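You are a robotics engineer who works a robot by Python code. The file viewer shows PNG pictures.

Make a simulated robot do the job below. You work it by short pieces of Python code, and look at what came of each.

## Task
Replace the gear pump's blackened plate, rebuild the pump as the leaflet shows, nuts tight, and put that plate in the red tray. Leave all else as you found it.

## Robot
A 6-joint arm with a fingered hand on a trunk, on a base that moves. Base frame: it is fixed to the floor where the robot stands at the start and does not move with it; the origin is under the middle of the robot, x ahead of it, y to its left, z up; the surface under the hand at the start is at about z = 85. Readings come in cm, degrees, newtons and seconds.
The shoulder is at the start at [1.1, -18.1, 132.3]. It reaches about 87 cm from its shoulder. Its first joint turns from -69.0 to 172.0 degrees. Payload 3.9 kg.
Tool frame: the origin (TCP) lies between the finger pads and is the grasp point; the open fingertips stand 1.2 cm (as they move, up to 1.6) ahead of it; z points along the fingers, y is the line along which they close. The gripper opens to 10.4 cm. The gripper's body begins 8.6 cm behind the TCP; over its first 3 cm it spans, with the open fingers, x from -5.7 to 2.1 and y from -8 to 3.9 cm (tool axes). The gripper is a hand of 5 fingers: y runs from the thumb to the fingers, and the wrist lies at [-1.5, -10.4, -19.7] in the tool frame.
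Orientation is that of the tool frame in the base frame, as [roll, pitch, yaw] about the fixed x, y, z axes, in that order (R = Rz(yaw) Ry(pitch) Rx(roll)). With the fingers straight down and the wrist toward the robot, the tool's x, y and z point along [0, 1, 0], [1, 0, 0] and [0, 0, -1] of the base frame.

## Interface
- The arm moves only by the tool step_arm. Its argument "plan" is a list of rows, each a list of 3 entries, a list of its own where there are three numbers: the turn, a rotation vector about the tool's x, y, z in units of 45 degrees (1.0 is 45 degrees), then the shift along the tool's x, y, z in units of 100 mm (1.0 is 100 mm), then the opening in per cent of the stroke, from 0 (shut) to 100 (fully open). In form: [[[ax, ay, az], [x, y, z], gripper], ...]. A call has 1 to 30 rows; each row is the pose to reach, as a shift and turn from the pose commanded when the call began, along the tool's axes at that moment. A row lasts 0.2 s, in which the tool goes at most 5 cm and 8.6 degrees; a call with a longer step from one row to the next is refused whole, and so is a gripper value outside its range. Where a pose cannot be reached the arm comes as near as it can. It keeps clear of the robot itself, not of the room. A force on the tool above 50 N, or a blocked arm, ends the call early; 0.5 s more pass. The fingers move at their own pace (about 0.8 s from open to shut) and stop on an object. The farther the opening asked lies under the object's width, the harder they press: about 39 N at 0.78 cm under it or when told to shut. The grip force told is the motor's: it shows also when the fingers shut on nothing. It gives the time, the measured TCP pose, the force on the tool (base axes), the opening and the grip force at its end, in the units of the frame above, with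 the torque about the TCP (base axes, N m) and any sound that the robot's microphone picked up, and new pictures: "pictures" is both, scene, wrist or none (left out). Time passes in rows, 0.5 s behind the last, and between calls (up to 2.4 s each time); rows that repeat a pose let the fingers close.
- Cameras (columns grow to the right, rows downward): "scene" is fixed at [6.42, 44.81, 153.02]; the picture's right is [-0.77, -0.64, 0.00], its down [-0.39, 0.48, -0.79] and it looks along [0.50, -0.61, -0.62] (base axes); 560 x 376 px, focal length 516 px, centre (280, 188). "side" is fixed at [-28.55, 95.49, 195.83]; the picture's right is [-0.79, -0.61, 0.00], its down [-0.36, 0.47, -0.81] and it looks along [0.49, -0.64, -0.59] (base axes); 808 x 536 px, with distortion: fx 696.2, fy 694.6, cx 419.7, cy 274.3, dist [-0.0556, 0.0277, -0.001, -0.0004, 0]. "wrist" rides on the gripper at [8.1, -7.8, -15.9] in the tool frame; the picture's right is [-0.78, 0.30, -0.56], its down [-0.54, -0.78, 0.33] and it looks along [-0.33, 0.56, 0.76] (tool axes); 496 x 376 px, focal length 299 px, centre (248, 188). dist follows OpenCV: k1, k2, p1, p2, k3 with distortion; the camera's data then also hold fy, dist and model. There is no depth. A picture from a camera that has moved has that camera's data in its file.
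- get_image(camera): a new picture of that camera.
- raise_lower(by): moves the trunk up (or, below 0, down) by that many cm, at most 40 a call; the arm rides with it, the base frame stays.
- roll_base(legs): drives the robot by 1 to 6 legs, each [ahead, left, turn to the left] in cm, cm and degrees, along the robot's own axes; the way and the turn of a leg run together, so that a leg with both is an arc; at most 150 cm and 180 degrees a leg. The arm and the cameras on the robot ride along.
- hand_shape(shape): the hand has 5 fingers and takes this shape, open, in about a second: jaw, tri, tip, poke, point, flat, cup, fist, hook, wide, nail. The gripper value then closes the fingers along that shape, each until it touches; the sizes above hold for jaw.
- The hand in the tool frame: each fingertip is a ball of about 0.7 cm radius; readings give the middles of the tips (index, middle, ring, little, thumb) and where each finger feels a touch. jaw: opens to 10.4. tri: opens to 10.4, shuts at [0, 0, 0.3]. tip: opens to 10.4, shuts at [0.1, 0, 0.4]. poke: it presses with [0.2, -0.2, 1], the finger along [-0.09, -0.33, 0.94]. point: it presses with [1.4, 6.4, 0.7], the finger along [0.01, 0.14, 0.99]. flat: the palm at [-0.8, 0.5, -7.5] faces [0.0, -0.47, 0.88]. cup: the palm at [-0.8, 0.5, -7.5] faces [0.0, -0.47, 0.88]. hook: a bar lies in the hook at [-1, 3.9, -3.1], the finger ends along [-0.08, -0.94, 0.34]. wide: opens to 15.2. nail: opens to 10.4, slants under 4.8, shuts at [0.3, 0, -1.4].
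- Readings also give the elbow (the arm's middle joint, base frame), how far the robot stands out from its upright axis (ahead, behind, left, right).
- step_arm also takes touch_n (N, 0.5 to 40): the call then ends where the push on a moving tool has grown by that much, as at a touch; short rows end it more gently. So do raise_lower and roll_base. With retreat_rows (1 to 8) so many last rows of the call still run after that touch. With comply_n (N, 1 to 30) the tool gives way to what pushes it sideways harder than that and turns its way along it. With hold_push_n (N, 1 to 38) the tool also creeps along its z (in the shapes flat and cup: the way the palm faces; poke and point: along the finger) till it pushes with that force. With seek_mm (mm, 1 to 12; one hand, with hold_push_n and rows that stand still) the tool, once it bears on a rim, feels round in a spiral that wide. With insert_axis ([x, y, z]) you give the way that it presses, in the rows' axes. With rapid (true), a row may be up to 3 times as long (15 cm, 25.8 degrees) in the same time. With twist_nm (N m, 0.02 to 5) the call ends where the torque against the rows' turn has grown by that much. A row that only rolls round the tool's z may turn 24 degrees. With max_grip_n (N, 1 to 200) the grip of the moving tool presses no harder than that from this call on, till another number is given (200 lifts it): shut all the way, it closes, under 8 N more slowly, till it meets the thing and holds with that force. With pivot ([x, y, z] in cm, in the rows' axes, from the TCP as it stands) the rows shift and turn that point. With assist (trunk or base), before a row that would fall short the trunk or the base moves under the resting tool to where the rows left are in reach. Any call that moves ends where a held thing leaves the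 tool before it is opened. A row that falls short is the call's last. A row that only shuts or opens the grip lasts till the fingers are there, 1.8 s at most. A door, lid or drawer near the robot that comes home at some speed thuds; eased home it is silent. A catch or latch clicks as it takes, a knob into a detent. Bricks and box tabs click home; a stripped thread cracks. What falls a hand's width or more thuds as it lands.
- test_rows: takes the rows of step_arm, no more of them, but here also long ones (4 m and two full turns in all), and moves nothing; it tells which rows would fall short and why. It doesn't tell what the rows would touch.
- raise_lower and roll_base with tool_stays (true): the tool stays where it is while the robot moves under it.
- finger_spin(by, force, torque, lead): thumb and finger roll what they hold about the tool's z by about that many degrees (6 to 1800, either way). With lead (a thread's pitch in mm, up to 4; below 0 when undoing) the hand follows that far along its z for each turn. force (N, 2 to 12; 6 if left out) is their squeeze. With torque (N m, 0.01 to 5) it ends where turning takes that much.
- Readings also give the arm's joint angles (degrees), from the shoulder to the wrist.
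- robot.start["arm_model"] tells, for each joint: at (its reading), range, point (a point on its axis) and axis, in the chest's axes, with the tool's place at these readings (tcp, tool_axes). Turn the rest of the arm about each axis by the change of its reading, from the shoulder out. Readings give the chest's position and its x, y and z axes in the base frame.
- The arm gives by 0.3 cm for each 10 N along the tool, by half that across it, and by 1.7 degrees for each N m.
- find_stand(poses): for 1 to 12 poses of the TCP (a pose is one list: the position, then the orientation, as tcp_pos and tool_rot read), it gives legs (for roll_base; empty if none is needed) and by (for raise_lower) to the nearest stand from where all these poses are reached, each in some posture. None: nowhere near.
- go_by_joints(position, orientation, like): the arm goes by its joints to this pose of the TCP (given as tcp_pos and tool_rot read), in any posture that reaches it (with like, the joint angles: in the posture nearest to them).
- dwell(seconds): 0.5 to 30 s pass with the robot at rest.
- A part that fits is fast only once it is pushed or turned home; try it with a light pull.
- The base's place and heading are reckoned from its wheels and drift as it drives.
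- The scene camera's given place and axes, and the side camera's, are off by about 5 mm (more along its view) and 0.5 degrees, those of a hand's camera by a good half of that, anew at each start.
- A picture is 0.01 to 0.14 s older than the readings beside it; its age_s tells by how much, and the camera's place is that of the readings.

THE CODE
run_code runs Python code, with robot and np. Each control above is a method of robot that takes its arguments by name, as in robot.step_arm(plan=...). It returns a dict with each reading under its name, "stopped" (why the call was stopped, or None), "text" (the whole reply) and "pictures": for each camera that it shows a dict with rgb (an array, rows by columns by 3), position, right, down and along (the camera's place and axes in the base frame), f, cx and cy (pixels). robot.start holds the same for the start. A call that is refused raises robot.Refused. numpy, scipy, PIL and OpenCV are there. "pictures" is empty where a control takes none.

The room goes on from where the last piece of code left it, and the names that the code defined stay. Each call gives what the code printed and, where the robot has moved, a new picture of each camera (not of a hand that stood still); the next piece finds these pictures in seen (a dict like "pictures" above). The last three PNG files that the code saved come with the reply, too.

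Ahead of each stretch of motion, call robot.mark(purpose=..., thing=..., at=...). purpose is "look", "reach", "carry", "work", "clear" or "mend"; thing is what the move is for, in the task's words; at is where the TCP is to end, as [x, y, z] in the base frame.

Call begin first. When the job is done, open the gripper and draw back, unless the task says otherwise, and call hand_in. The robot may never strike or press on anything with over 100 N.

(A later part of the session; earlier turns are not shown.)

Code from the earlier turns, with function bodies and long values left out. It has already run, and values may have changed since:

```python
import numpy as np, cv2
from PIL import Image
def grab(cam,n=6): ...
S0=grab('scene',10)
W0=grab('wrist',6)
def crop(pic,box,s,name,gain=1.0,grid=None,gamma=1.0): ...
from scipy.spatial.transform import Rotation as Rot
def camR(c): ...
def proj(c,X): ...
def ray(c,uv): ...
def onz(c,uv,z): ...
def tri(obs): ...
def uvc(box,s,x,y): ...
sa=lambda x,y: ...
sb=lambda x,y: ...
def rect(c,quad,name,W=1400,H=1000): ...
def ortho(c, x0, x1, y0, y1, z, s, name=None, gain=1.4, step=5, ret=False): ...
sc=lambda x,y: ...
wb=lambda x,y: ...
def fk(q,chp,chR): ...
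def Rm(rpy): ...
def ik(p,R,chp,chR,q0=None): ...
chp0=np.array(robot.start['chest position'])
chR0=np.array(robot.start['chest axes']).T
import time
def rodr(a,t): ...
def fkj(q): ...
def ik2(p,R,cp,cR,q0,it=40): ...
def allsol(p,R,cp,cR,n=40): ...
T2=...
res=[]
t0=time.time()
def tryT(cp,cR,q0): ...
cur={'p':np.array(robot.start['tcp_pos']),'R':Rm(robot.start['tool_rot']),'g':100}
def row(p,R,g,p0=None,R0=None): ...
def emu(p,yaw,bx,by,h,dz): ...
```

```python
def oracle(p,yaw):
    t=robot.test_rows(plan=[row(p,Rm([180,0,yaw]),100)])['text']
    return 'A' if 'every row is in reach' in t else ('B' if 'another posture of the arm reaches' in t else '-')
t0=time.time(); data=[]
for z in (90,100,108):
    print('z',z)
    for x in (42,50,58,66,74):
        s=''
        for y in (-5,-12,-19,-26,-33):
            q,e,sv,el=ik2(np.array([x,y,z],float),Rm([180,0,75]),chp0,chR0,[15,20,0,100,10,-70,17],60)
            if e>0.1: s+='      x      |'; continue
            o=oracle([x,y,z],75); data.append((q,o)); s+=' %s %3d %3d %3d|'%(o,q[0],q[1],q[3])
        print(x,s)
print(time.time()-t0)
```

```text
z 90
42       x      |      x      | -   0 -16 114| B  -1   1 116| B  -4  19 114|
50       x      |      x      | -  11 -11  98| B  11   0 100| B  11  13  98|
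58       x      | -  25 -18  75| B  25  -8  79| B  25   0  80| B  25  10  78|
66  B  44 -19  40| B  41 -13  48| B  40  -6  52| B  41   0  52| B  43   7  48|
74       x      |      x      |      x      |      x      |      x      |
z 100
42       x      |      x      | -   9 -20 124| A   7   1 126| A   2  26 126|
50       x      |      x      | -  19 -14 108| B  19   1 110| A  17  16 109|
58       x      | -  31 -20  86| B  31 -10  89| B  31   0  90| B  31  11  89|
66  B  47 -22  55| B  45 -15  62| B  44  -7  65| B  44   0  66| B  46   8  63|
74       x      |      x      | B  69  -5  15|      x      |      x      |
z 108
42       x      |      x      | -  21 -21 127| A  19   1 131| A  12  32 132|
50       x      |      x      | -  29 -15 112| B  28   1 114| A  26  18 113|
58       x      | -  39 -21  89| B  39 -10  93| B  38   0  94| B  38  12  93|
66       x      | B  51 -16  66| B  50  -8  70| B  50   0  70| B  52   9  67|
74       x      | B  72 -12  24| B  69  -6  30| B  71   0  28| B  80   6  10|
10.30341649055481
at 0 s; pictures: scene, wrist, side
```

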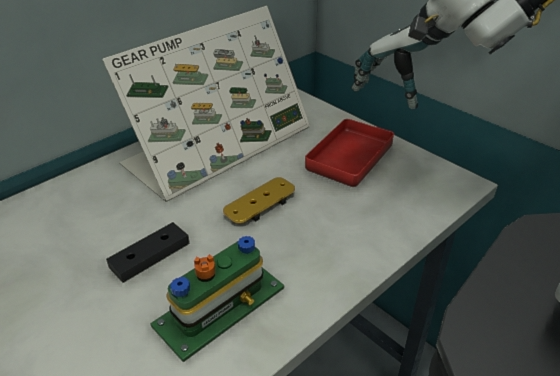

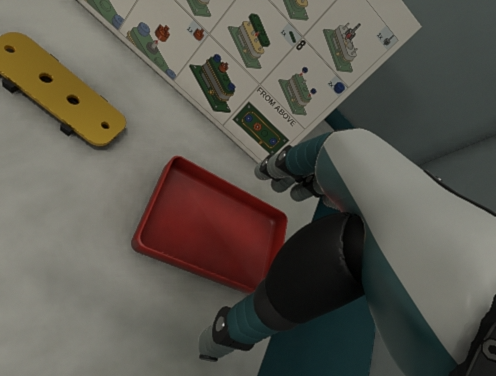

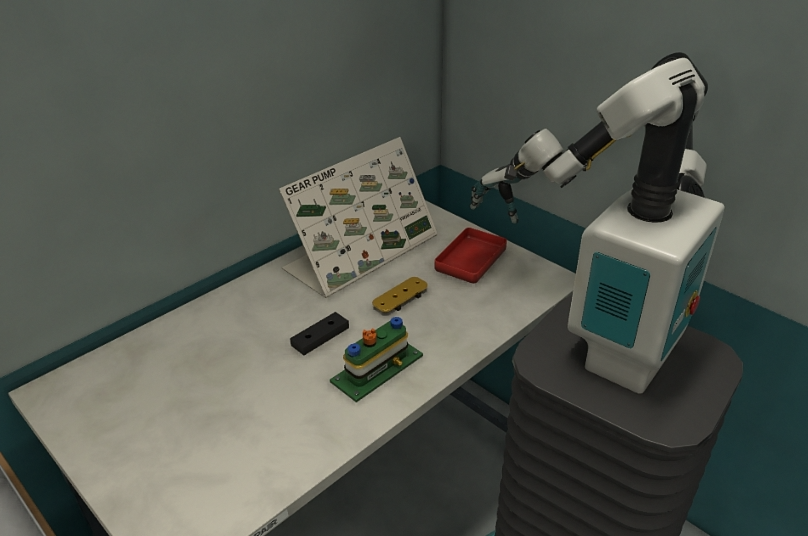

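```python
T3={'nutL':([50.5,15,94],95),'nutLhi':([50.5,15,98],95),'shaft':([50.2,10.5,104],83),'hiC':([50,8.5,102],83),'pumpC':([50,8.5,88],83),'holdL':([68.2,11.8,89],83),'plate':([61,-14.4,87],83),'plateh':([61,-14.4,97],83)}
def q2m(q): return q[1]-(-6-0.4*max(0,q[0]-25))
res=[];t0=time.time()
for bx in (-12,-9,-6,-3,0,3):
  for by in (5,10,15,20,25):
   if (33+0.114*by-bx)<30.5: continue
   for h in (15,20,25,30,35,40):
    for dz in (3,0,-4):
        Rz=Rm([0,0,h]); cp=Rz@chp0+[bx,by,dz]; cR=Rz@chR0
        rows=[];ok=True
        for k,(p,yaw) in T3.items():
            q,e,s,el=ik2(np.array(p,float),Rm([180,0,yaw]),cp,cR,[15,15,0,100,10,-70,17],30)
            if e>0.1 or q2m(q)<0: ok=False;break
            rows.append((k,q,s))
        if ok:
            tr=[(tryT(cp+[0,0,d2-dz],cR,rows[6][1]),d2) for d2 in (dz,-10)]
            res.append((min(r[2] for r in rows),min(q2m(r[1]) for r in rows),(bx,by,h,dz),tr))
print(time.time()-t0,len(res))
res.sort(key=lambda r:-r[3][0][0][0])
for r in res[:25]: print(round(r[0],1),round(r[1]),r[2],[(round(t[0][0],1),t[0][1],t[0][2].tolist(),t[1]) for t in r[3]])
```

```text
14.573885917663574 99
1.7 3 (-9, 10, 30, 0) [(np.float64(3.8), 72, [-7.0, 62.0, 0.0, 59.0, 50.0, -36.0, 31.0], 0), (np.float64(1.7), 110, [-8.0, 80.0, 0.0, 52.0, 111.0, -46.0, -40.0], -10)]
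6.1 1 (-6, 15, 25, 0) [(np.float64(3.5), 72, [3.0, 60.0, 0.0, 52.0, 54.0, -38.0, 15.0], 0), (np.float64(1.9), 97, [-8.0, 79.0, 0.0, 57.0, 99.0, -42.0, -23.0], -10)]
6.2 1 (-6, 15, 25, -4) [(np.float64(3.4), 72, [-7.0, 68.0, 0.0, 62.0, 58.0, -38.0, 25.0], -4), (np.float64(1.9), 97, [-8.0, 79.0, 0.0, 57.0, 99.0, -42.0, -23.0], -10)]
4.2 4 (-9, 15, 25, -4) [(np.float64(3.2), 72, [14.0, 60.0, 0.0, 48.0, 52.0, -45.0, 10.0], -4), (np.float64(2.9), 72, [4.0, 69.0, 0.0, 59.0, 58.0, -47.0, 20.0], -10)]
2.3 10 (-9, 10, 35, 3) [(np.float64(3.0), 72, [-16.0, 63.0, 0.0, 55.0, 55.0, -28.0, 34.0], 3), (np.float64(1.2), 120, [-10.0, 82.0, 0.0, 38.0, 126.0, -55.0, -62.0], -10)]
1.3 3 (-9, 5, 35, 0) [(np.float64(3.0), 110, [-16.0, 72.0, 0.0, 54.0, 110.0, -34.0, -39.0], 0), (np.float64(-2.7), 110, [-57.0, 103.0, 0.0, 45.0, 164.0, -37.0, -70.0], -10)]
4.5 1 (-6, 15, 25, 3) [(np.float64(2.9), 72, [11.0, 55.0, 0.0, 43.0, 53.0, -36.0, 7.0], 3), (np.float64(1.9), 97, [-8.0, 79.0, 0.0, 57.0, 99.0, -42.0, -23.0], -10)]
4.6 3 (-9, 10, 30, -4) [(np.float64(2.9), 72, [-19.0, 72.0, 0.0, 67.0, 55.0, -34.0, 42.0], -4), (np.float64(1.7), 110, [-8.0, 80.0, 0.0, 52.0, 111.0, -46.0, -40.0], -10)]
4.6 7 (-6, 10, 35, 3) [(np.float64(2.9), 97, [-23.0, 71.0, 0.0, 52.0, 111.0, -26.0, -31.0], 3), (np.float64(-9.8), 85, [-51.0, 98.0, 0.0, 49.0, 144.0, -28.0, -36.0], -10)]
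4.7 8 (-6, 15, 30, 0) [(np.float64(2.8), 72, [-17.0, 68.0, 0.0, 57.0, 64.0, -28.0, 26.0], 0), (np.float64(1.3), 110, [-8.0, 81.0, 0.0, 41.0, 120.0, -51.0, -53.0], -10)]
5.8 8 (-6, 15, 30, 3) [(np.float64(2.8), 72, [-6.0, 61.0, 0.0, 48.0, 62.0, -30.0, 15.0], 3), (np.float64(1.3), 110, [-9.0, 81.0, 0.0, 41.0, 120.0, -51.0, -53.0], -10)]
5.1 11 (-9, 15, 30, -4) [(np.float64(2.7), 72, [-7.0, 69.0, 0.0, 53.0, 65.0, -36.0, 19.0], -4), (np.float64(1.6), 97, [-1.0, 77.0, 0.0, 44.0, 99.0, -47.0, -30.0], -10)]
3.6 5 (0, 20, 25, 3) [(np.float64(2.7), 72, [-11.0, 64.0, 0.0, 51.0, 71.0, -28.0, 8.0], 3), (np.float64(1.3), 110, [-8.0, 81.0, 0.0, 39.0, 123.0, -55.0, -60.0], -10)]
2.1 9 (-9, 5, 40, 3) [(np.float64(2.6), 110, [-19.0, 71.0, 0.0, 44.0, 124.0, -34.0, -52.0], 3), (np.float64(-12.0), 97, [-57.0, 97.0, 0.0, 37.0, 164.0, -43.0, -51.0], -10)]
4.4 8 (-3, 20, 25, 0) [(np.float64(2.6), 72, [-1.0, 64.0, 0.0, 46.0, 69.0, -34.0, 3.0], 0), (np.float64(1.5), 97, [-6.0, 79.0, 0.0, 45.0, 109.0, -47.0, -38.0], -10)]
4.0 5 (-3, 15, 30, 3) [(np.float64(2.6), 72, [-25.0, 67.0, 0.0, 60.0, 60.0, -22.0, 33.0], 3), (np.float64(1.2), 120, [-20.0, 85.0, 0.0, 39.0, 139.0, -56.0, -70.0], -10)]
4.7 10 (-9, 10, 35, 0) [(np.float64(2.6), 72, [-28.0, 71.0, 0.0, 62.0, 57.0, -25.0, 46.0], 0), (np.float64(1.2), 120, [-11.0, 82.0, 0.0, 38.0, 127.0, -55.0, -62.0], -10)]
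2.3 8 (-3, 20, 25, -4) [(np.float64(2.5), 72, [-16.0, 73.0, 0.0, 57.0, 75.0, -31.0, 15.0], -4), (np.float64(1.5), 97, [-6.0, 79.0, 0.0, 45.0, 109.0, -47.0, -38.0], -10)]
7.0 0 (-3, 20, 20, 0) [(np.float64(2.5), 72, [17.0, 57.0, 0.0, 40.0, 57.0, -41.0, -4.0], 0), (np.float64(2.4), 85, [3.0, 73.0, 0.0, 56.0, 80.0, -46.0, -11.0], -10)]
1.9 13 (-12, 10, 35, -4) [(np.float64(2.5), 72, [-21.0, 74.0, 0.0, 59.0, 63.0, -31.0, 37.0], -4), (np.float64(1.2), 110, [6.0, 76.0, 0.0, 37.0, 104.0, -54.0, -47.0], -10)]
4.4 11 (-9, 15, 30, 0) [(np.float64(2.4), 72, [7.0, 61.0, 0.0, 41.0, 61.0, -36.0, 7.0], 0), (np.float64(1.6), 97, [-1.0, 77.0, 0.0, 44.0, 99.0, -47.0, -30.0], -10)]
3.1 6 (-6, 5, 40, 3) [(np.float64(2.3), 110, [-33.0, 65.0, 0.0, 38.0, -24.0, 34.0, 97.0], 3), (np.float64(-11.0), 110, [-58.0, 99.0, 0.0, 43.0, 164.0, -42.0, -76.0], -10)]
1.9 20 (-12, 10, 40, 0) [(np.float64(2.3), 72, [-26.0, 71.0, 0.0, 53.0, 68.0, -24.0, 35.0], 0), (np.float64(1.0), 110, [-20.0, 84.0, 0.0, 33.0, 135.0, -49.0, -56.0], -10)]
2.9 18 (-9, 15, 35, 0) [(np.float64(2.2), 72, [-13.0, 68.0, 0.0, 46.0, 74.0, -29.0, 14.0], 0), (np.float64(1.0), 97, [-31.0, 88.0, 0.0, 39.0, 141.0, -38.0, -44.0], -10)]
4.4 3 (-9, 5, 35, -4) [(np.float64(2.2), 120, [-17.0, 78.0, 0.0, 51.0, 124.0, -43.0, -55.0], -4), (np.float64(-1.2), 120, [-56.0, 101.0, 0.0, 44.0, 164.0, -43.0, -78.0], -10)]
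at 0 s; pictures: none, as the robot has not moved
```

```python
def standmap(bx,by,h,dz,z=87,yaw=83):
    Rz=Rm([0,0,h]); cp=Rz@chp0+[bx,by,dz]; cR=Rz@chR0
    print((bx,by,h,dz),'z',z)
    ys=list(range(28,-42,-7)); print('    '+''.join('%9d'%y for y in ys))
    for x in (68,62,56,50,44,38):
        s=''
        for y in ys:
            q,e,sv,el=ik2(np.array([x,y,z],float),Rm([180,0,yaw]),cp,cR,[15,15,0,100,10,-70,17],50)
            s+='        x' if e>0.1 else '  %3.1f/%3d'%(sv,q[1])
        print(x,' '+s)
standmap(-6,15,28,0); standmap(-6,15,28,0,100); standmap(-6,15,28,3); standmap(-6,15,28,3,100)
```

```text
(-6, 15, 28, 0) z 87
           28       21       14        7        0       -7      -14      -21      -28      -35
68          x  2.2/  1  5.8/  6  7.3/ 13  7.8/ 21  7.2/ 28  5.8/ 35  3.5/ 40        x        x
62    5.6/ -7  8.1/ -2  9.4/  4  10.0/ 13  10.1/ 22  9.5/ 31  8.0/ 40  6.3/ 47  4.7/ 52  1.3/ 53
56    8.5/-12  9.5/ -6  10.0/  1  10.1/ 11  9.9/ 22  9.2/ 34  7.6/ 46  5.7/ 57  4.1/ 64        x
50    9.2/-17  9.6/-11  9.8/ -2  9.7/  8  9.0/ 22  7.6/ 38  5.3/ 55  1.3/ 75        x  0.0/ 79
44          x  9.2/-18  9.3/ -8  9.0/  4  8.0/ 20  6.0/ 41  0.0/ 77        x        x        x
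38          x        x  8.5/-16  8.3/ -2  7.1/ 16  4.5/ 42        x        x        x        x
(-6, 15, 28, 0) z 100
           28       21       14        7        0       -7      -14      -21      -28      -35
68    4.4/ -4  7.4/  0  8.9/  7  9.4/ 16  9.1/ 25  8.1/ 34  6.8/ 43  5.4/ 50  3.8/ 54        x
62    8.8/ -9  10.3/ -2  10.7/  5  10.1/ 15  8.9/ 27  7.3/ 41  5.5/ 54  3.6/ 67  2.3/ 96  0.4/110
56    10.6/-14  10.9/ -7  10.2/  2  8.9/ 14  7.2/ 30  4.9/ 50        x        x        x        x
50    10.5/-21  10.0/-14  9.1/ -3  7.5/ 11  5.3/ 33        x        x        x        x        x
44          x        x  8.0/-11  6.4/  5  3.6/ 34        x        x        x        x        x
38          x        x        x  5.7/ -3  2.5/ 31        x        x        x        x        x
(-6, 15, 28, 3) z 87
           28       21       14        7        0       -7      -14      -21      -28      -35
68          x        x  3.9/  6  6.0/ 13  6.7/ 20  6.1/ 26  4.6/ 33  0.0/ 38        x        x
62    3.8/ -7  7.1/ -1  8.6/  4  9.4/ 12  9.6/ 20  9.0/ 29  7.6/ 37  6.0/ 44  4.1/ 48        x
56    7.7/-11  8.9/ -5  9.5/  1  9.9/ 10  9.9/ 21  9.5/ 31  8.1/ 42  6.2/ 51  4.6/ 57  3.5/ 59
50    8.6/-16  9.2/-10  9.6/ -2  9.7/  8  9.6/ 20  8.9/ 34  7.1/ 48  4.7/ 60  2.7/ 68  2.0/ 70
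44          x  8.9/-16  9.2/ -7  9.3/  3  8.9/ 18  7.5/ 35  4.9/ 54        x        x        x
38          x        x  8.6/-15  8.7/ -2  8.2/ 14  6.4/ 35  2.3/ 62        x        x        x
(-6, 15, 28, 3) z 100
           28       21       14        7        0       -7      -14      -21      -28      -35
68    3.3/ -4  6.9/  0  8.6/  7  9.3/ 15  9.1/ 24  8.2/ 33  7.0/ 41  5.5/ 48  3.5/ 52        x
62    8.4/ -8  10.0/ -2  10.6/  5  10.3/ 15  9.4/ 26  8.0/ 38  6.3/ 51  4.7/ 62  3.5/ 68        x
56    10.3/-14  10.7/ -7  10.4/  2  9.4/ 14  7.9/ 28  5.8/ 46  2.0/ 71        x        x        x
50    10.4/-20  10.1/-13  9.4/ -3  8.1/ 11  6.1/ 30  2.4/ 61        x        x        x        x
44          x  9.0/-22  8.4/-10  7.0/  5  4.5/ 30        x        x        x        x        x
38          x        x  7.3/-22  6.2/ -3  3.5/ 26        x        x        x        x        x
at 0 s; pictures: none, as the robot has not moved
```

```python
crop(W0,(120,145,300,305),6,'a.png',1.6,10)
crop(S0,(295,110,405,195),9,'b.png',1.6,10)
a=ortho(W0,45,70,-56,-27,88,20,None,1.6);b=ortho(S0,45,70,-56,-27,88,20,None,1.6)
Image.fromarray(np.hstack([a,b])).save('c.png')
```

```text
at 0 s; pictures: a.png, b.png, c.png
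```

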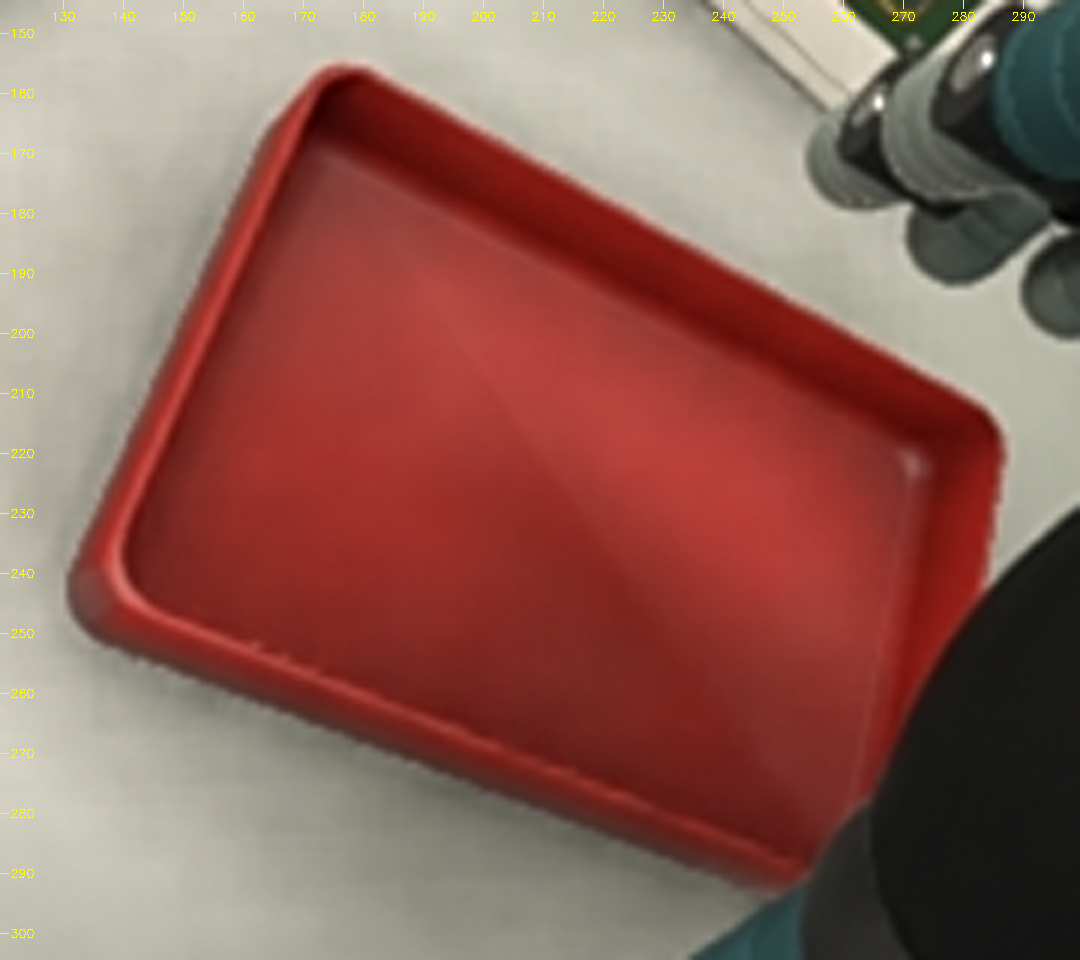

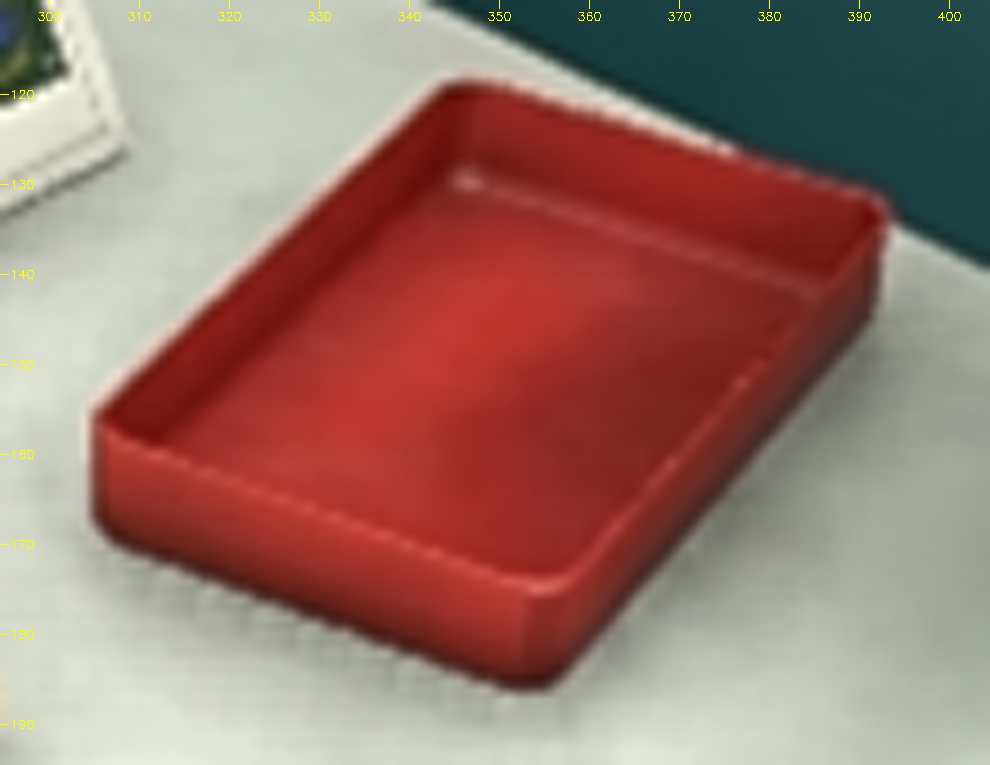

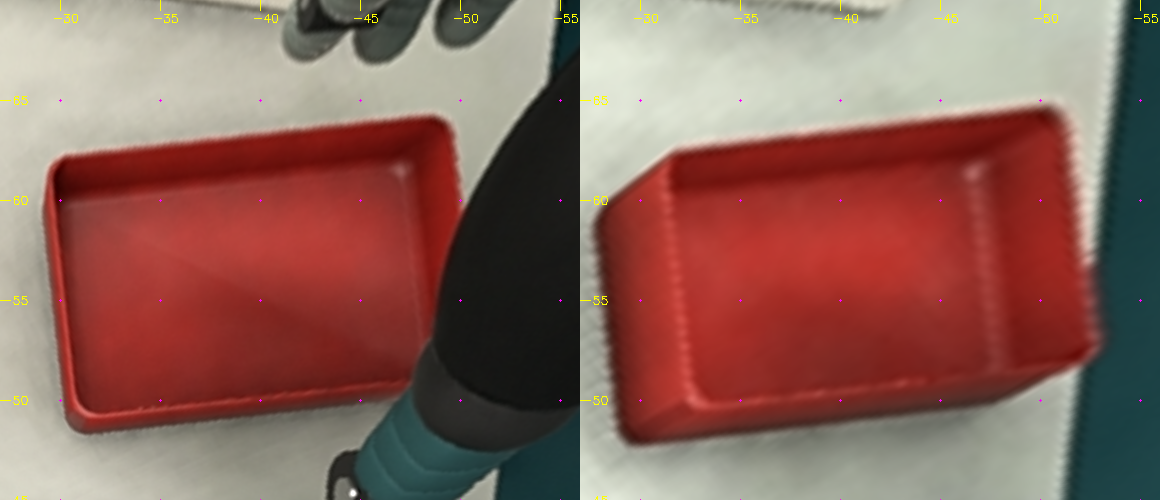

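```python
WP=[('nutL',[50.5,15,94],98),('shaft',[50.2,10.5,103],83),('hiC',[50,8.5,100],83),('pumpC',[50,8.5,88],83),('holdL',[68.2,11.8,90],83),('sm',[39,5,86],83),('sm2',[39,-1,90],83),('nutR',[49,2.4,98],83),('via',[54,-8,96],83),('pk1',[52.5,-13,91],83),('pk2',[44.5,-11,89],83),('plate',[61,-14.4,87],83),('t0',[58,-26,92],83),('t1',[56.5,-39,90.5],82),('t2',[56.3,-39,86.5],82)]
def evalst(bx,by,h,dz,show=False):
    Rz=Rm([0,0,h]); cp=Rz@chp0+[bx,by,dz]; cR=Rz@chR0; q=[15,0,0,110,-10,-80,17]; S=[];M=[]
    for k,p,yaw in WP:
        q,e,s,el=ik2(np.array(p,float),Rm([180,0,yaw]),cp,cR,q,40)
        if show: print(k,np.round(q),round(e,2),round(s,1))
        if e>0.1: return -1,-1
        S.append(s);M.append(q2m(q))
    return min(S),min(M)
res=[];t0=time.time()
for bx in (-8,-6,-4,-2,0,2):
  for by in (10,12,14,16,18,20):
   for h in (20,23,26,29,32):
    for dz in (3,1.5,0):
        s,m=evalst(bx,by,h,dz)
        if s>0 and m>-2: res.append((round(s,1),round(m,1),(bx,by,h,dz)))
res.sort(reverse=True); print(time.time()-t0)
for r in res[:25]: print(r)
evalst(*res[0][2],show=True)
```

```text
10.61205506324768
(np.float64(3.6), np.float64(-1.0), (-6, 12, 26, 1.5))
(np.float64(3.5), np.float64(-1.9), (-6, 14, 23, 0))
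(np.float64(3.4), np.float64(0.8), (-8, 12, 26, 0))
(np.float64(3.4), np.float64(-0.8), (-6, 12, 26, 3))
(np.float64(3.4), np.float64(-1.2), (-6, 12, 26, 0))
(np.float64(3.3), np.float64(1.9), (-6, 14, 26, 0))
(np.float64(3.3), np.float64(-0.7), (-4, 16, 23, 0))
(np.float64(3.2), np.float64(1.7), (-8, 10, 29, 0))
(np.float64(3.2), np.float64(0.2), (-4, 14, 26, 3))
(np.float64(3.2), np.float64(-0.1), (-6, 10, 29, 3))
(np.float64(3.1), np.float64(4.6), (-8, 12, 29, 0))
(np.float64(3.1), np.float64(2.9), (-6, 12, 29, 3))
(np.float64(3.1), np.float64(2.1), (-6, 14, 26, 1.5))
(np.float64(3.0), np.float64(5.6), (-8, 10, 32, 3))
(np.float64(3.0), np.float64(4.7), (-8, 12, 29, 1.5))
(np.float64(3.0), np.float64(0.0), (-4, 14, 26, 1.5))
(np.float64(3.0), np.float64(-0.5), (-4, 16, 23, 1.5))
(np.float64(3.0), np.float64(-0.8), (0, 18, 23, 3))
(np.float64(3.0), np.float64(-1.7), (-6, 14, 23, 1.5))
(np.float64(2.9), np.float64(3.5), (-4, 16, 26, 1.5))
(np.float64(2.9), np.float64(1.8), (-8, 10, 29, 1.5))
(np.float64(2.9), np.float64(1.1), (-2, 18, 23, 1.5))
(np.float64(2.8), np.float64(6.0), (-6, 14, 29, 1.5))
(np.float64(2.8), np.float64(2.8), (-6, 12, 29, 1.5))
(np.float64(2.7), np.float64(8.7), (-8, 12, 32, 1.5))
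nutL [ 17.  -7.   0.  97. -18. -78.  16.] 0.0 9.9
shaft [ 22.  -5.   0. 107. -24. -96.  24.] 0.0 9.2
hiC [ 18.  -2.   0. 108. -21. -92.  26.] 0.0 9.1
pumpC [ 10.  -1.   0.  94. -21. -72.  34.] 0.0 9.8
holdL [ 47.   4.   0.  37. -19. -53.  38.] 0.0 5.3
sm [-10.  -5.   0. 112. -25. -69.  33.] 0.0 8.8
sm2 [-15.   9.   0. 122. -13. -77.  37.] 0.0 7.5
nutR [  9.  11.   0. 114.  -9. -91.  31.] 0.0 8.0
via [  4.  35.   0. 106.  13. -78.  41.] 0.01 7.3
pk1 [ -7.  43.   0. 102.  16. -65.  47.] 0.0 7.3
pk2 [-21.  41.   0. 115.   7. -64.  56.] 0.0 6.2
plate [ 13.  34.   0.  74.  16. -56.  29.] 0.0 8.7
t0 [ -5.  58.   0.  83.  38. -49.  36.] 0.0 5.6
t1 [ -8.  65.   0.  63.  62. -36.  14.] 0.0 3.6
t2 [  1.  58.   0.  55.  60. -36.   5.] 0.0 3.6
at 0 s; pictures: none, as the robot has not moved
```

```python
th=np.radians(27); M=np.array([[np.sin(th),-(1-np.cos(th))],[1-np.cos(th),np.sin(th)]])/th
al=np.linalg.solve(M,[-6,14]); print(al)
robot.mark(purpose='reach',thing='orange coupling on the gear pump',at=[50.2,10.5,93])
r=robot.roll_base(legs=[[float(al[0]),float(al[1]),27]])
print(r['text'])
W1=grab('wrist',6); S1=grab('scene',6); print({k:v for k,v in S1.items() if k not in('rgb','f32')})
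crop(W1,(0,0,496,376),2.5,'a.png',1.5,20)
```

```text
[-2.59 15.15]
t: 2.3
tcp_pos: [51.55, 5.09, 106.55]
tool_rot: [-179.9, -0.1, 117.6]
ft_force: [-0.8, -0.3, 0.7]
torque: [-0.02, -0.02, 0.0]
grip_width: 10.38
grip_force: 0.2
shape: jaw
fingertips: [[0.68, 5.79, 0.31], [-1.13, 5.93, 0.4], [-2.85, 5.93, 0.05], [-4.32, 5.73, -1.83], [-0.02, -5.84, 0.23]]
joint angles: [-34.9, 119.6, 0.0, 121.7, 35.9, -27.3, 87.9]
elbow: [27.06, -21.46, 144.13]
trunk travel left (down, up): [-42.5, 3.2]
robot x, y, heading: [-5.82, 14.1, 27.5]
stands out: [54.5, 31.5, 28.9, 55.2]
chest position: [-8.31, 12.25, 132.09]
chest axes: [[0.8869, 0.4619, -0.004], [-0.4619, 0.8869, 0.0027], [0.0048, -0.0006, 1.0]]
{'position': array([  6.42,  44.81, 153.02]), 'right': array([-0.77, -0.64,  0.  ]), 'down': array([-0.39,  0.48, -0.79]), 'along': array([ 0.5 , -0.61, -0.62]), 'f': 516.5, 'cx': 280.0, 'cy': 188.0, 'age_s': 0.048}
at 2 s; pictures: scene, wrist, side, a.png
```

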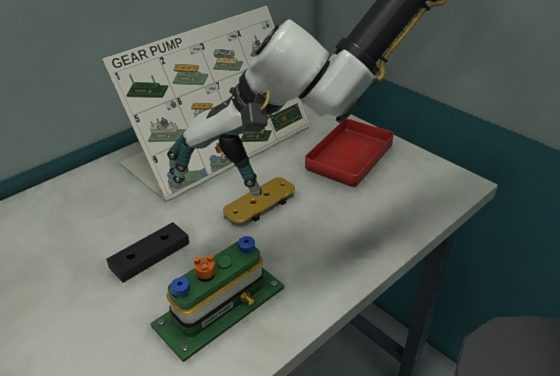

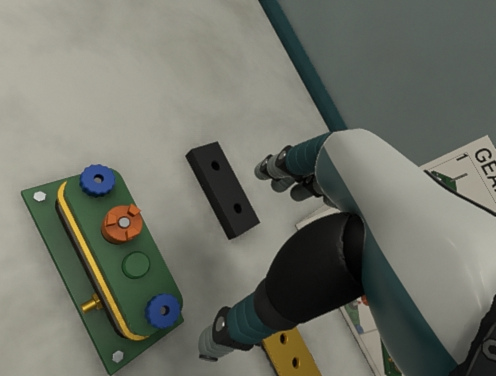

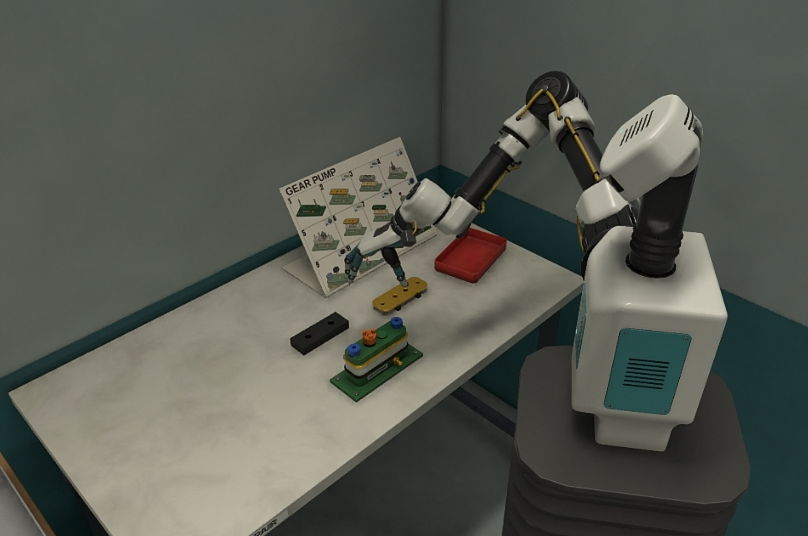

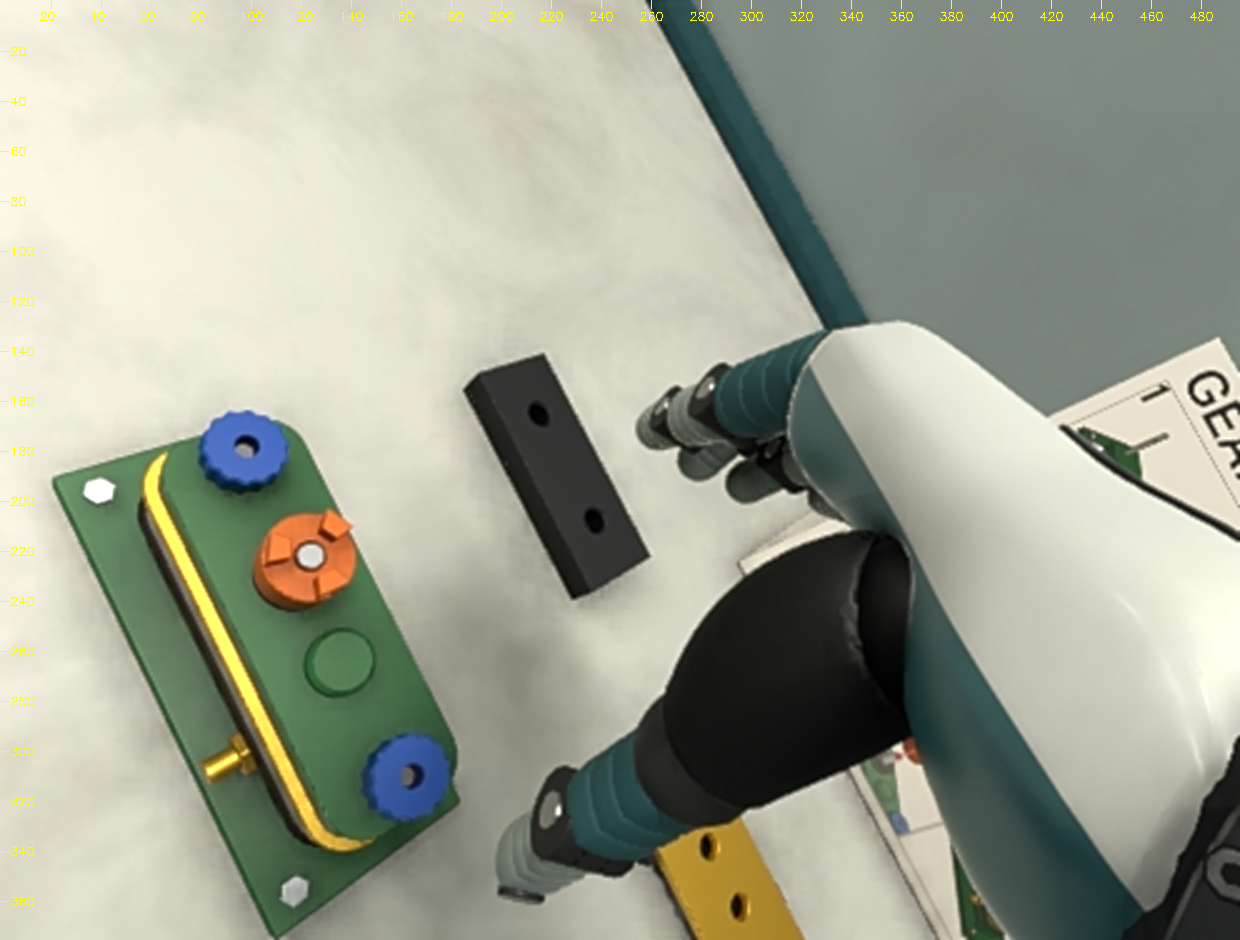

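```python
def upd(r):
    global last,CP,CR
    last=r; CP=np.array(r['chest position']); CR=np.array(r['chest axes']).T
upd(r); cur.update(p=np.array(r['tcp_pos']),R=Rm(r['tool_rot']),g=100)
qa=np.array(r['joint angles'])
qb,e,s,el=ik2(np.array([50.2,10.5,104.]),Rm([180,0,83]),CP,CR,[22,-5,0,107,-24,-96,24]); print(qb,e,s,el)
for t in np.linspace(0,1,11):
    p,R,pts=fk(qa+(qb-qa)*t,CP,CR); print(round(t,1),p,Rot.from_matrix(R).as_euler('xyz',degrees=True),pts[3])
print(robot.test_rows(plan=[row([50.2,10.5,104],Rm([180,0,83]),100)])['text'])
w1=lambda x,y:(x/2.5-0.5,y/2.5-0.5)
for k,b in {'nutL':(246,447),'nutR':(411,776),'coup':(311,556),'boss':(341,660),'bolt2':(99,490),'bolt3':(293,891)}.items():
    print(k,tri([(S0,sa(*pts_[0])),(W1,w1(*b))]) if (pts_:={'nutL':((278,443),(518,541)),'nutR':((811,107),(815,351)),'coup':((473,285),(623,452)),'boss':((636,265),(712,447)),'bolt2':((317,957),(535,861)),'bolt3':((1032,442),(949,575))}[k]) else 0)
```

```text
[  23.1     1.05    0.    112.05  -19.32 -102.47   24.64] 0.002872526167267234 8.25130204892543 [ 17.48   5.06 102.88]
0.0 [ 51.28   5.44 106.71] [-179.95    0.23  117.58] [ 27.11 -21.63 143.89]
0.1 [ 54.54   1.77 108.82] [172.11   3.57 113.59] [ 24.57 -26.05 139.57]
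0.2 [ 56.83  -1.79 110.15] [165.53   6.06 108.14] [ 22.16 -28.89 134.16]
0.3 [ 58.21  -4.88 110.56] [160.59   7.44 101.85] [ 20.13 -29.96 128.05]
0.4 [ 58.79  -7.1  110.04] [157.64   7.75  95.39] [ 18.62 -29.16 121.71]
0.5 [ 58.69  -8.05 108.75] [156.9    7.25  89.43] [ 17.7  -26.54 115.62]
0.6 [ 58.05  -7.46 106.98] [158.38   6.24  84.52] [ 17.33 -22.26 110.27]
0.7 [ 56.91  -5.18 105.16] [161.89   4.98  81.14] [ 17.35 -16.57 106.07]
0.8 [ 55.29  -1.23 103.76] [167.02   3.59  79.63] [ 17.56  -9.84 103.33]
0.9 [ 53.1    4.14 103.25] [173.25   1.98  80.22] [ 17.7   -2.48 102.26]
1.0 [ 50.2  10.5 104. ] [-180.    0.   83.] [ 17.48   5.06 102.88]
would fall short: row 1 (row 1: joint 2 at its end (1 is at the shoulder); short by 0.9 cm and 4.0 degrees; another posture of the arm reaches the last pose; with assist the robot looks for a place from which the rows are in reach)
fingertips at the last pose, as now bent (base frame): [[55.9, 10.4, 103.8], [55.8, 8.7, 103.7], [55.6, 7.0, 104.1], [55.2, 5.6, 106.0], [44.2, 11.3, 103.9]]
nutL (array([49.54, 15.41, 96.41]), [[-0.1, -0.0], [-0.2, 0.2]])
nutR (array([47.82,  3.16, 96.7 ]), [[-0.5, -0.0], [-0.3, 0.9]])
coup (array([48.97, 11.02, 97.31]), [[-0.2, -0.1], [-0.2, 0.3]])
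boss (array([48.42,  7.55, 95.44]), [[-0.5, -0.1], [-0.4, 0.9]])
bolt2 (array([46.75, 18.58, 87.03]), [[-0.9, -0.2], [-0.8, 1.2]])
bolt3 (array([44.35,  0.77, 87.38]), [[-0.7, 0.1], [-0.3, 1.4]])
at 2 s; pictures: scene, wrist, side
```

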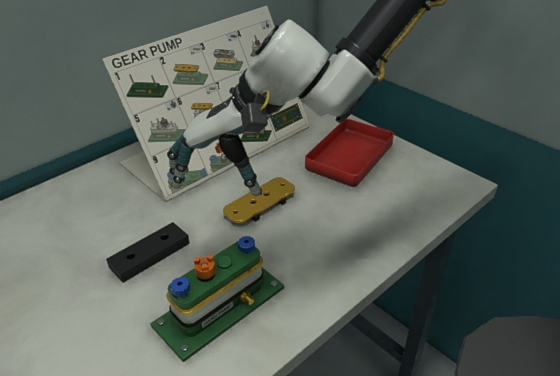

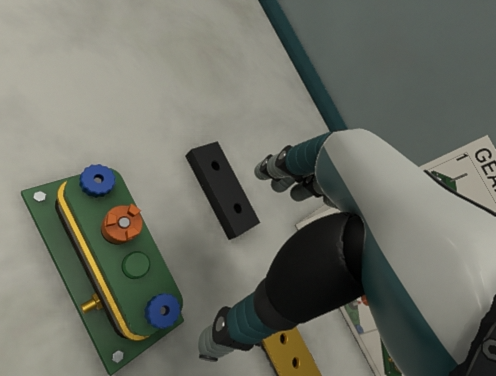

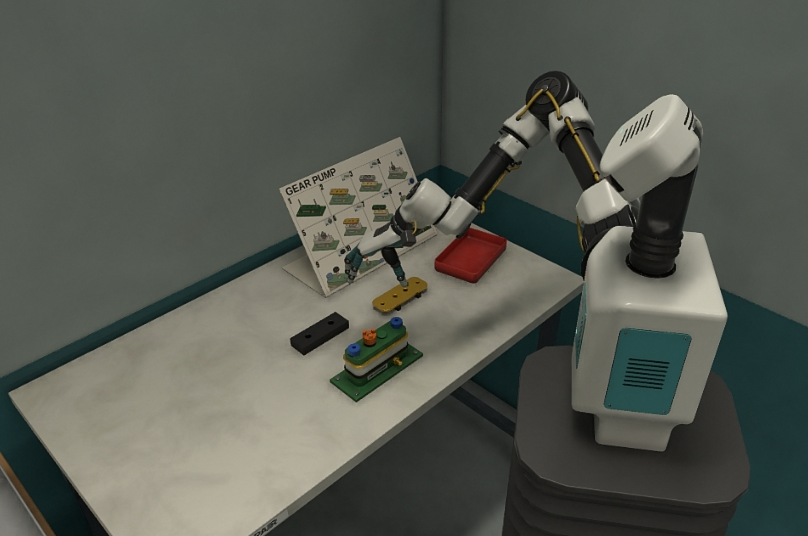

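```python
tp=[49.3,11.0,104.5]
qb,e,s,el=ik2(np.array(tp),Rm([180,0,83]),CP,CR,qb)
robot.mark(purpose='reach',thing='orange coupling on the gear pump',at=tp)
r=robot.go_by_joints(position=tp,orientation=[180,0,83],like=[float(x) for x in qb]); print(r['text']); upd(r)
cur.update(p=np.array(tp),R=Rm([180,0,83]))
r=robot.hand_shape(shape='tri'); print(r['text']); upd(r)
W2=grab('wrist',6); W2['tcp']=np.array(r['tcp_pos']); W2['rot']=r['tool_rot']
crop(W2,(0,0,496,376),2.5,'a.png',1.5,20)
```

```text
t: 8.3
tcp_pos: [49.21, 11.0, 104.53]
tool_rot: [-179.8, 0.0, 83.1]
ft_force: [1.0, 0.5, -0.1]
torque: [-0.01, -0.03, -0.02]
grip_width: 10.36
grip_force: 0.1
shape: jaw
fingertips: [[0.68, 5.79, 0.31], [-1.13, 5.93, 0.4], [-2.85, 5.93, 0.05], [-4.32, 5.73, -1.83], [-0.02, -5.84, 0.23]]
joint angles: [23.0, -1.8, 0.0, 113.4, -22.3, -103.4, 23.0]
elbow: [16.77, 6.44, 103.18]
trunk travel left (down, up): [-42.5, 3.2]
robot x, y, heading: [-5.82, 14.09, 27.5]
stands out: [53.9, 31.5, 28.9, 35.9]
chest position: [-8.27, 12.33, 132.43]
chest axes: [[0.8869, 0.4618, -0.004], [-0.4618, 0.887, 0.002], [0.0045, 0.0001, 1.0]]
t: 9.2
tcp_pos: [49.2, 10.99, 104.54]
tool_rot: [-179.8, 0.0, 83.1]
ft_force: [0.4, -0.7, 0.0]
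torque: [-0.01, -0.03, 0.04]
grip_width: 10.23
grip_force: 0.1
shape: tri
fingertips: [[0.82, 5.83, 0.28], [-0.84, 5.93, 0.42], [-2.45, -0.73, -4.87], [-3.69, -0.84, -5.63], [-0.02, -5.84, 0.23]]
joint angles: [23.0, -1.8, 0.0, 113.5, -22.4, -103.4, 23.0]
elbow: [16.77, 6.44, 103.18]
trunk travel left (down, up): [-42.5, 3.2]
robot x, y, heading: [-5.82, 14.09, 27.5]
stands out: [54.0, 31.5, 28.9, 34.5]
chest position: [-8.27, 12.33, 132.43]
chest axes: [[0.887, 0.4618, -0.004], [-0.4618, 0.887, 0.002], [0.0045, 0.0001, 1.0]]
at 9 s; pictures: scene, wrist, side, a.png
```

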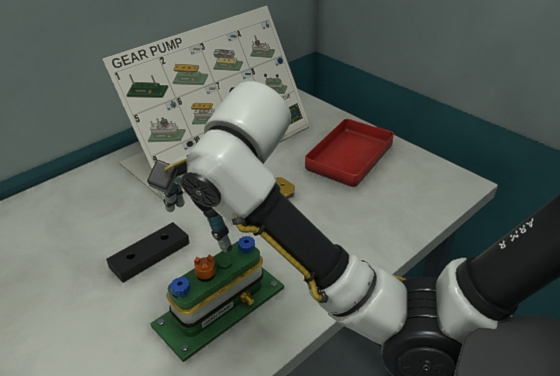

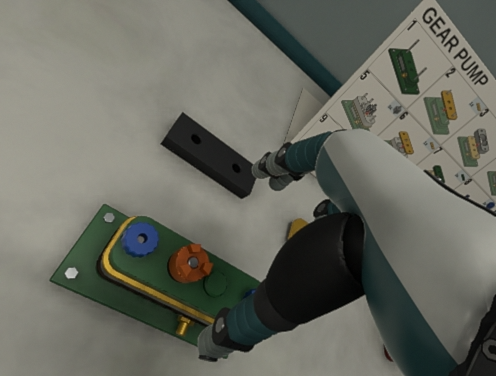

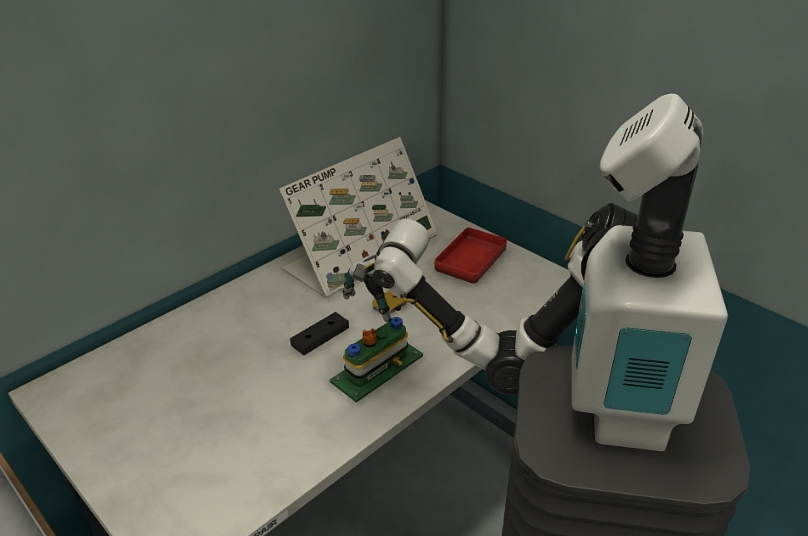

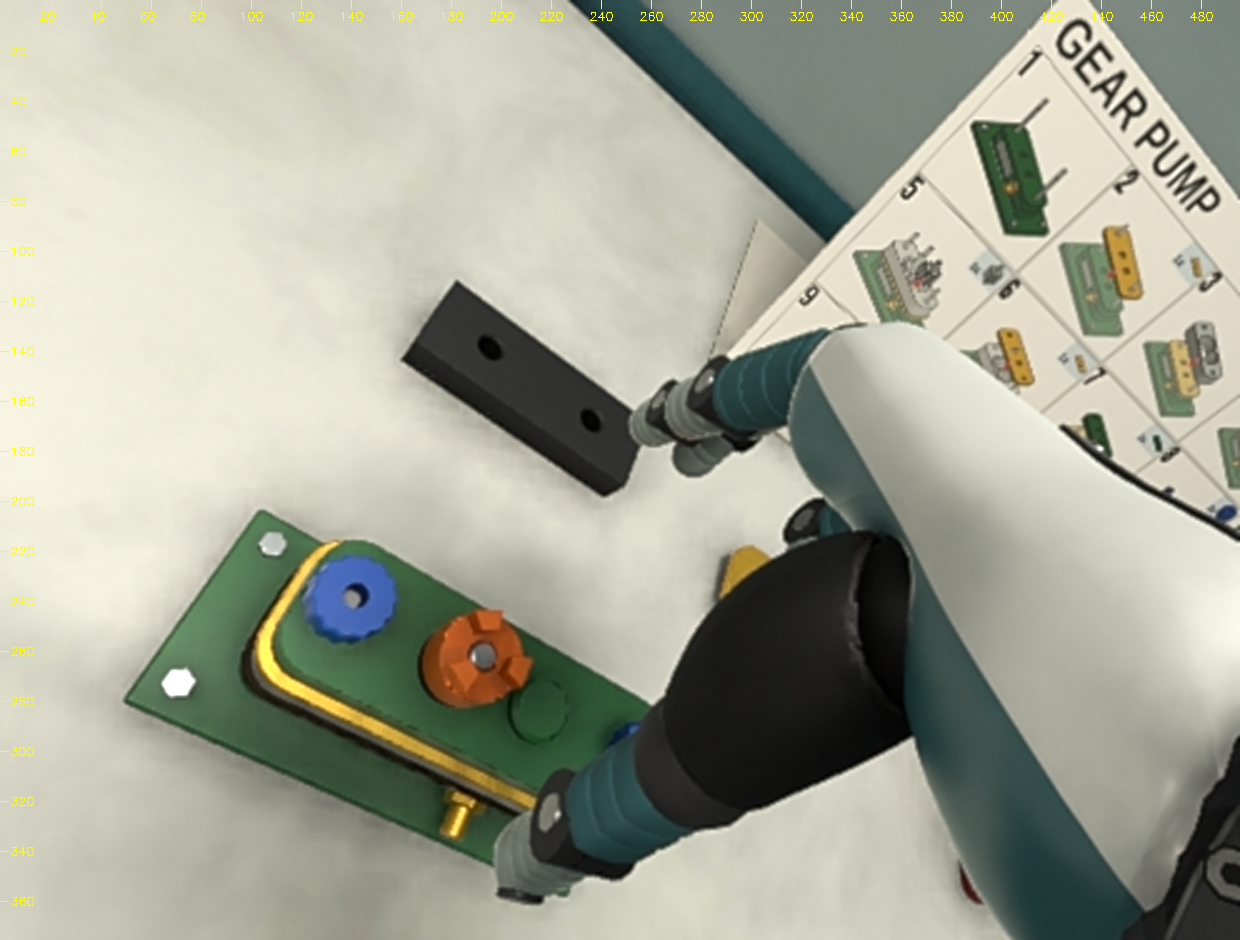

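```python
crop(W1,(15,155,195,376),6,'a.png',1.5,10)
crop(W2,(45,195,245,355),6,'b.png',1.5,10)
a=crop(W1,(175,130,315,250),5,None,2.2,10); b=crop(W2,(155,90,295,210),5,None,2.2,10)
Image.fromarray(np.hstack([a,b])).save('c.png')
for W in (W1,W2): print({k:np.round(v,4).tolist() for k,v in W.items() if k not in('rgb','f32')})
```

```text
{'position': [40.69, 8.7, 122.56], 'right': [0.6223, -0.55, 0.5571], 'down': [-0.4401, -0.8343, -0.332], 'along': [0.6473, -0.0385, -0.7612], 'f': 299.0, 'cx': 248.0, 'cy': 188.0, 'age_s': 0.014}
{'position': [42.45, 20.0, 120.47], 'right': [0.2025, -0.8059, 0.5563], 'down': [-0.8371, -0.4372, -0.3288], 'along': [0.5082, -0.399, -0.7631], 'f': 299.0, 'cx': 248.0, 'cy': 188.0, 'age_s': 0.038, 'tcp': [49.2, 10.99, 104.54], 'rot': [-179.8, 0.0, 83.1]}
at 9 s; pictures: a.png, b.png, c.png
```

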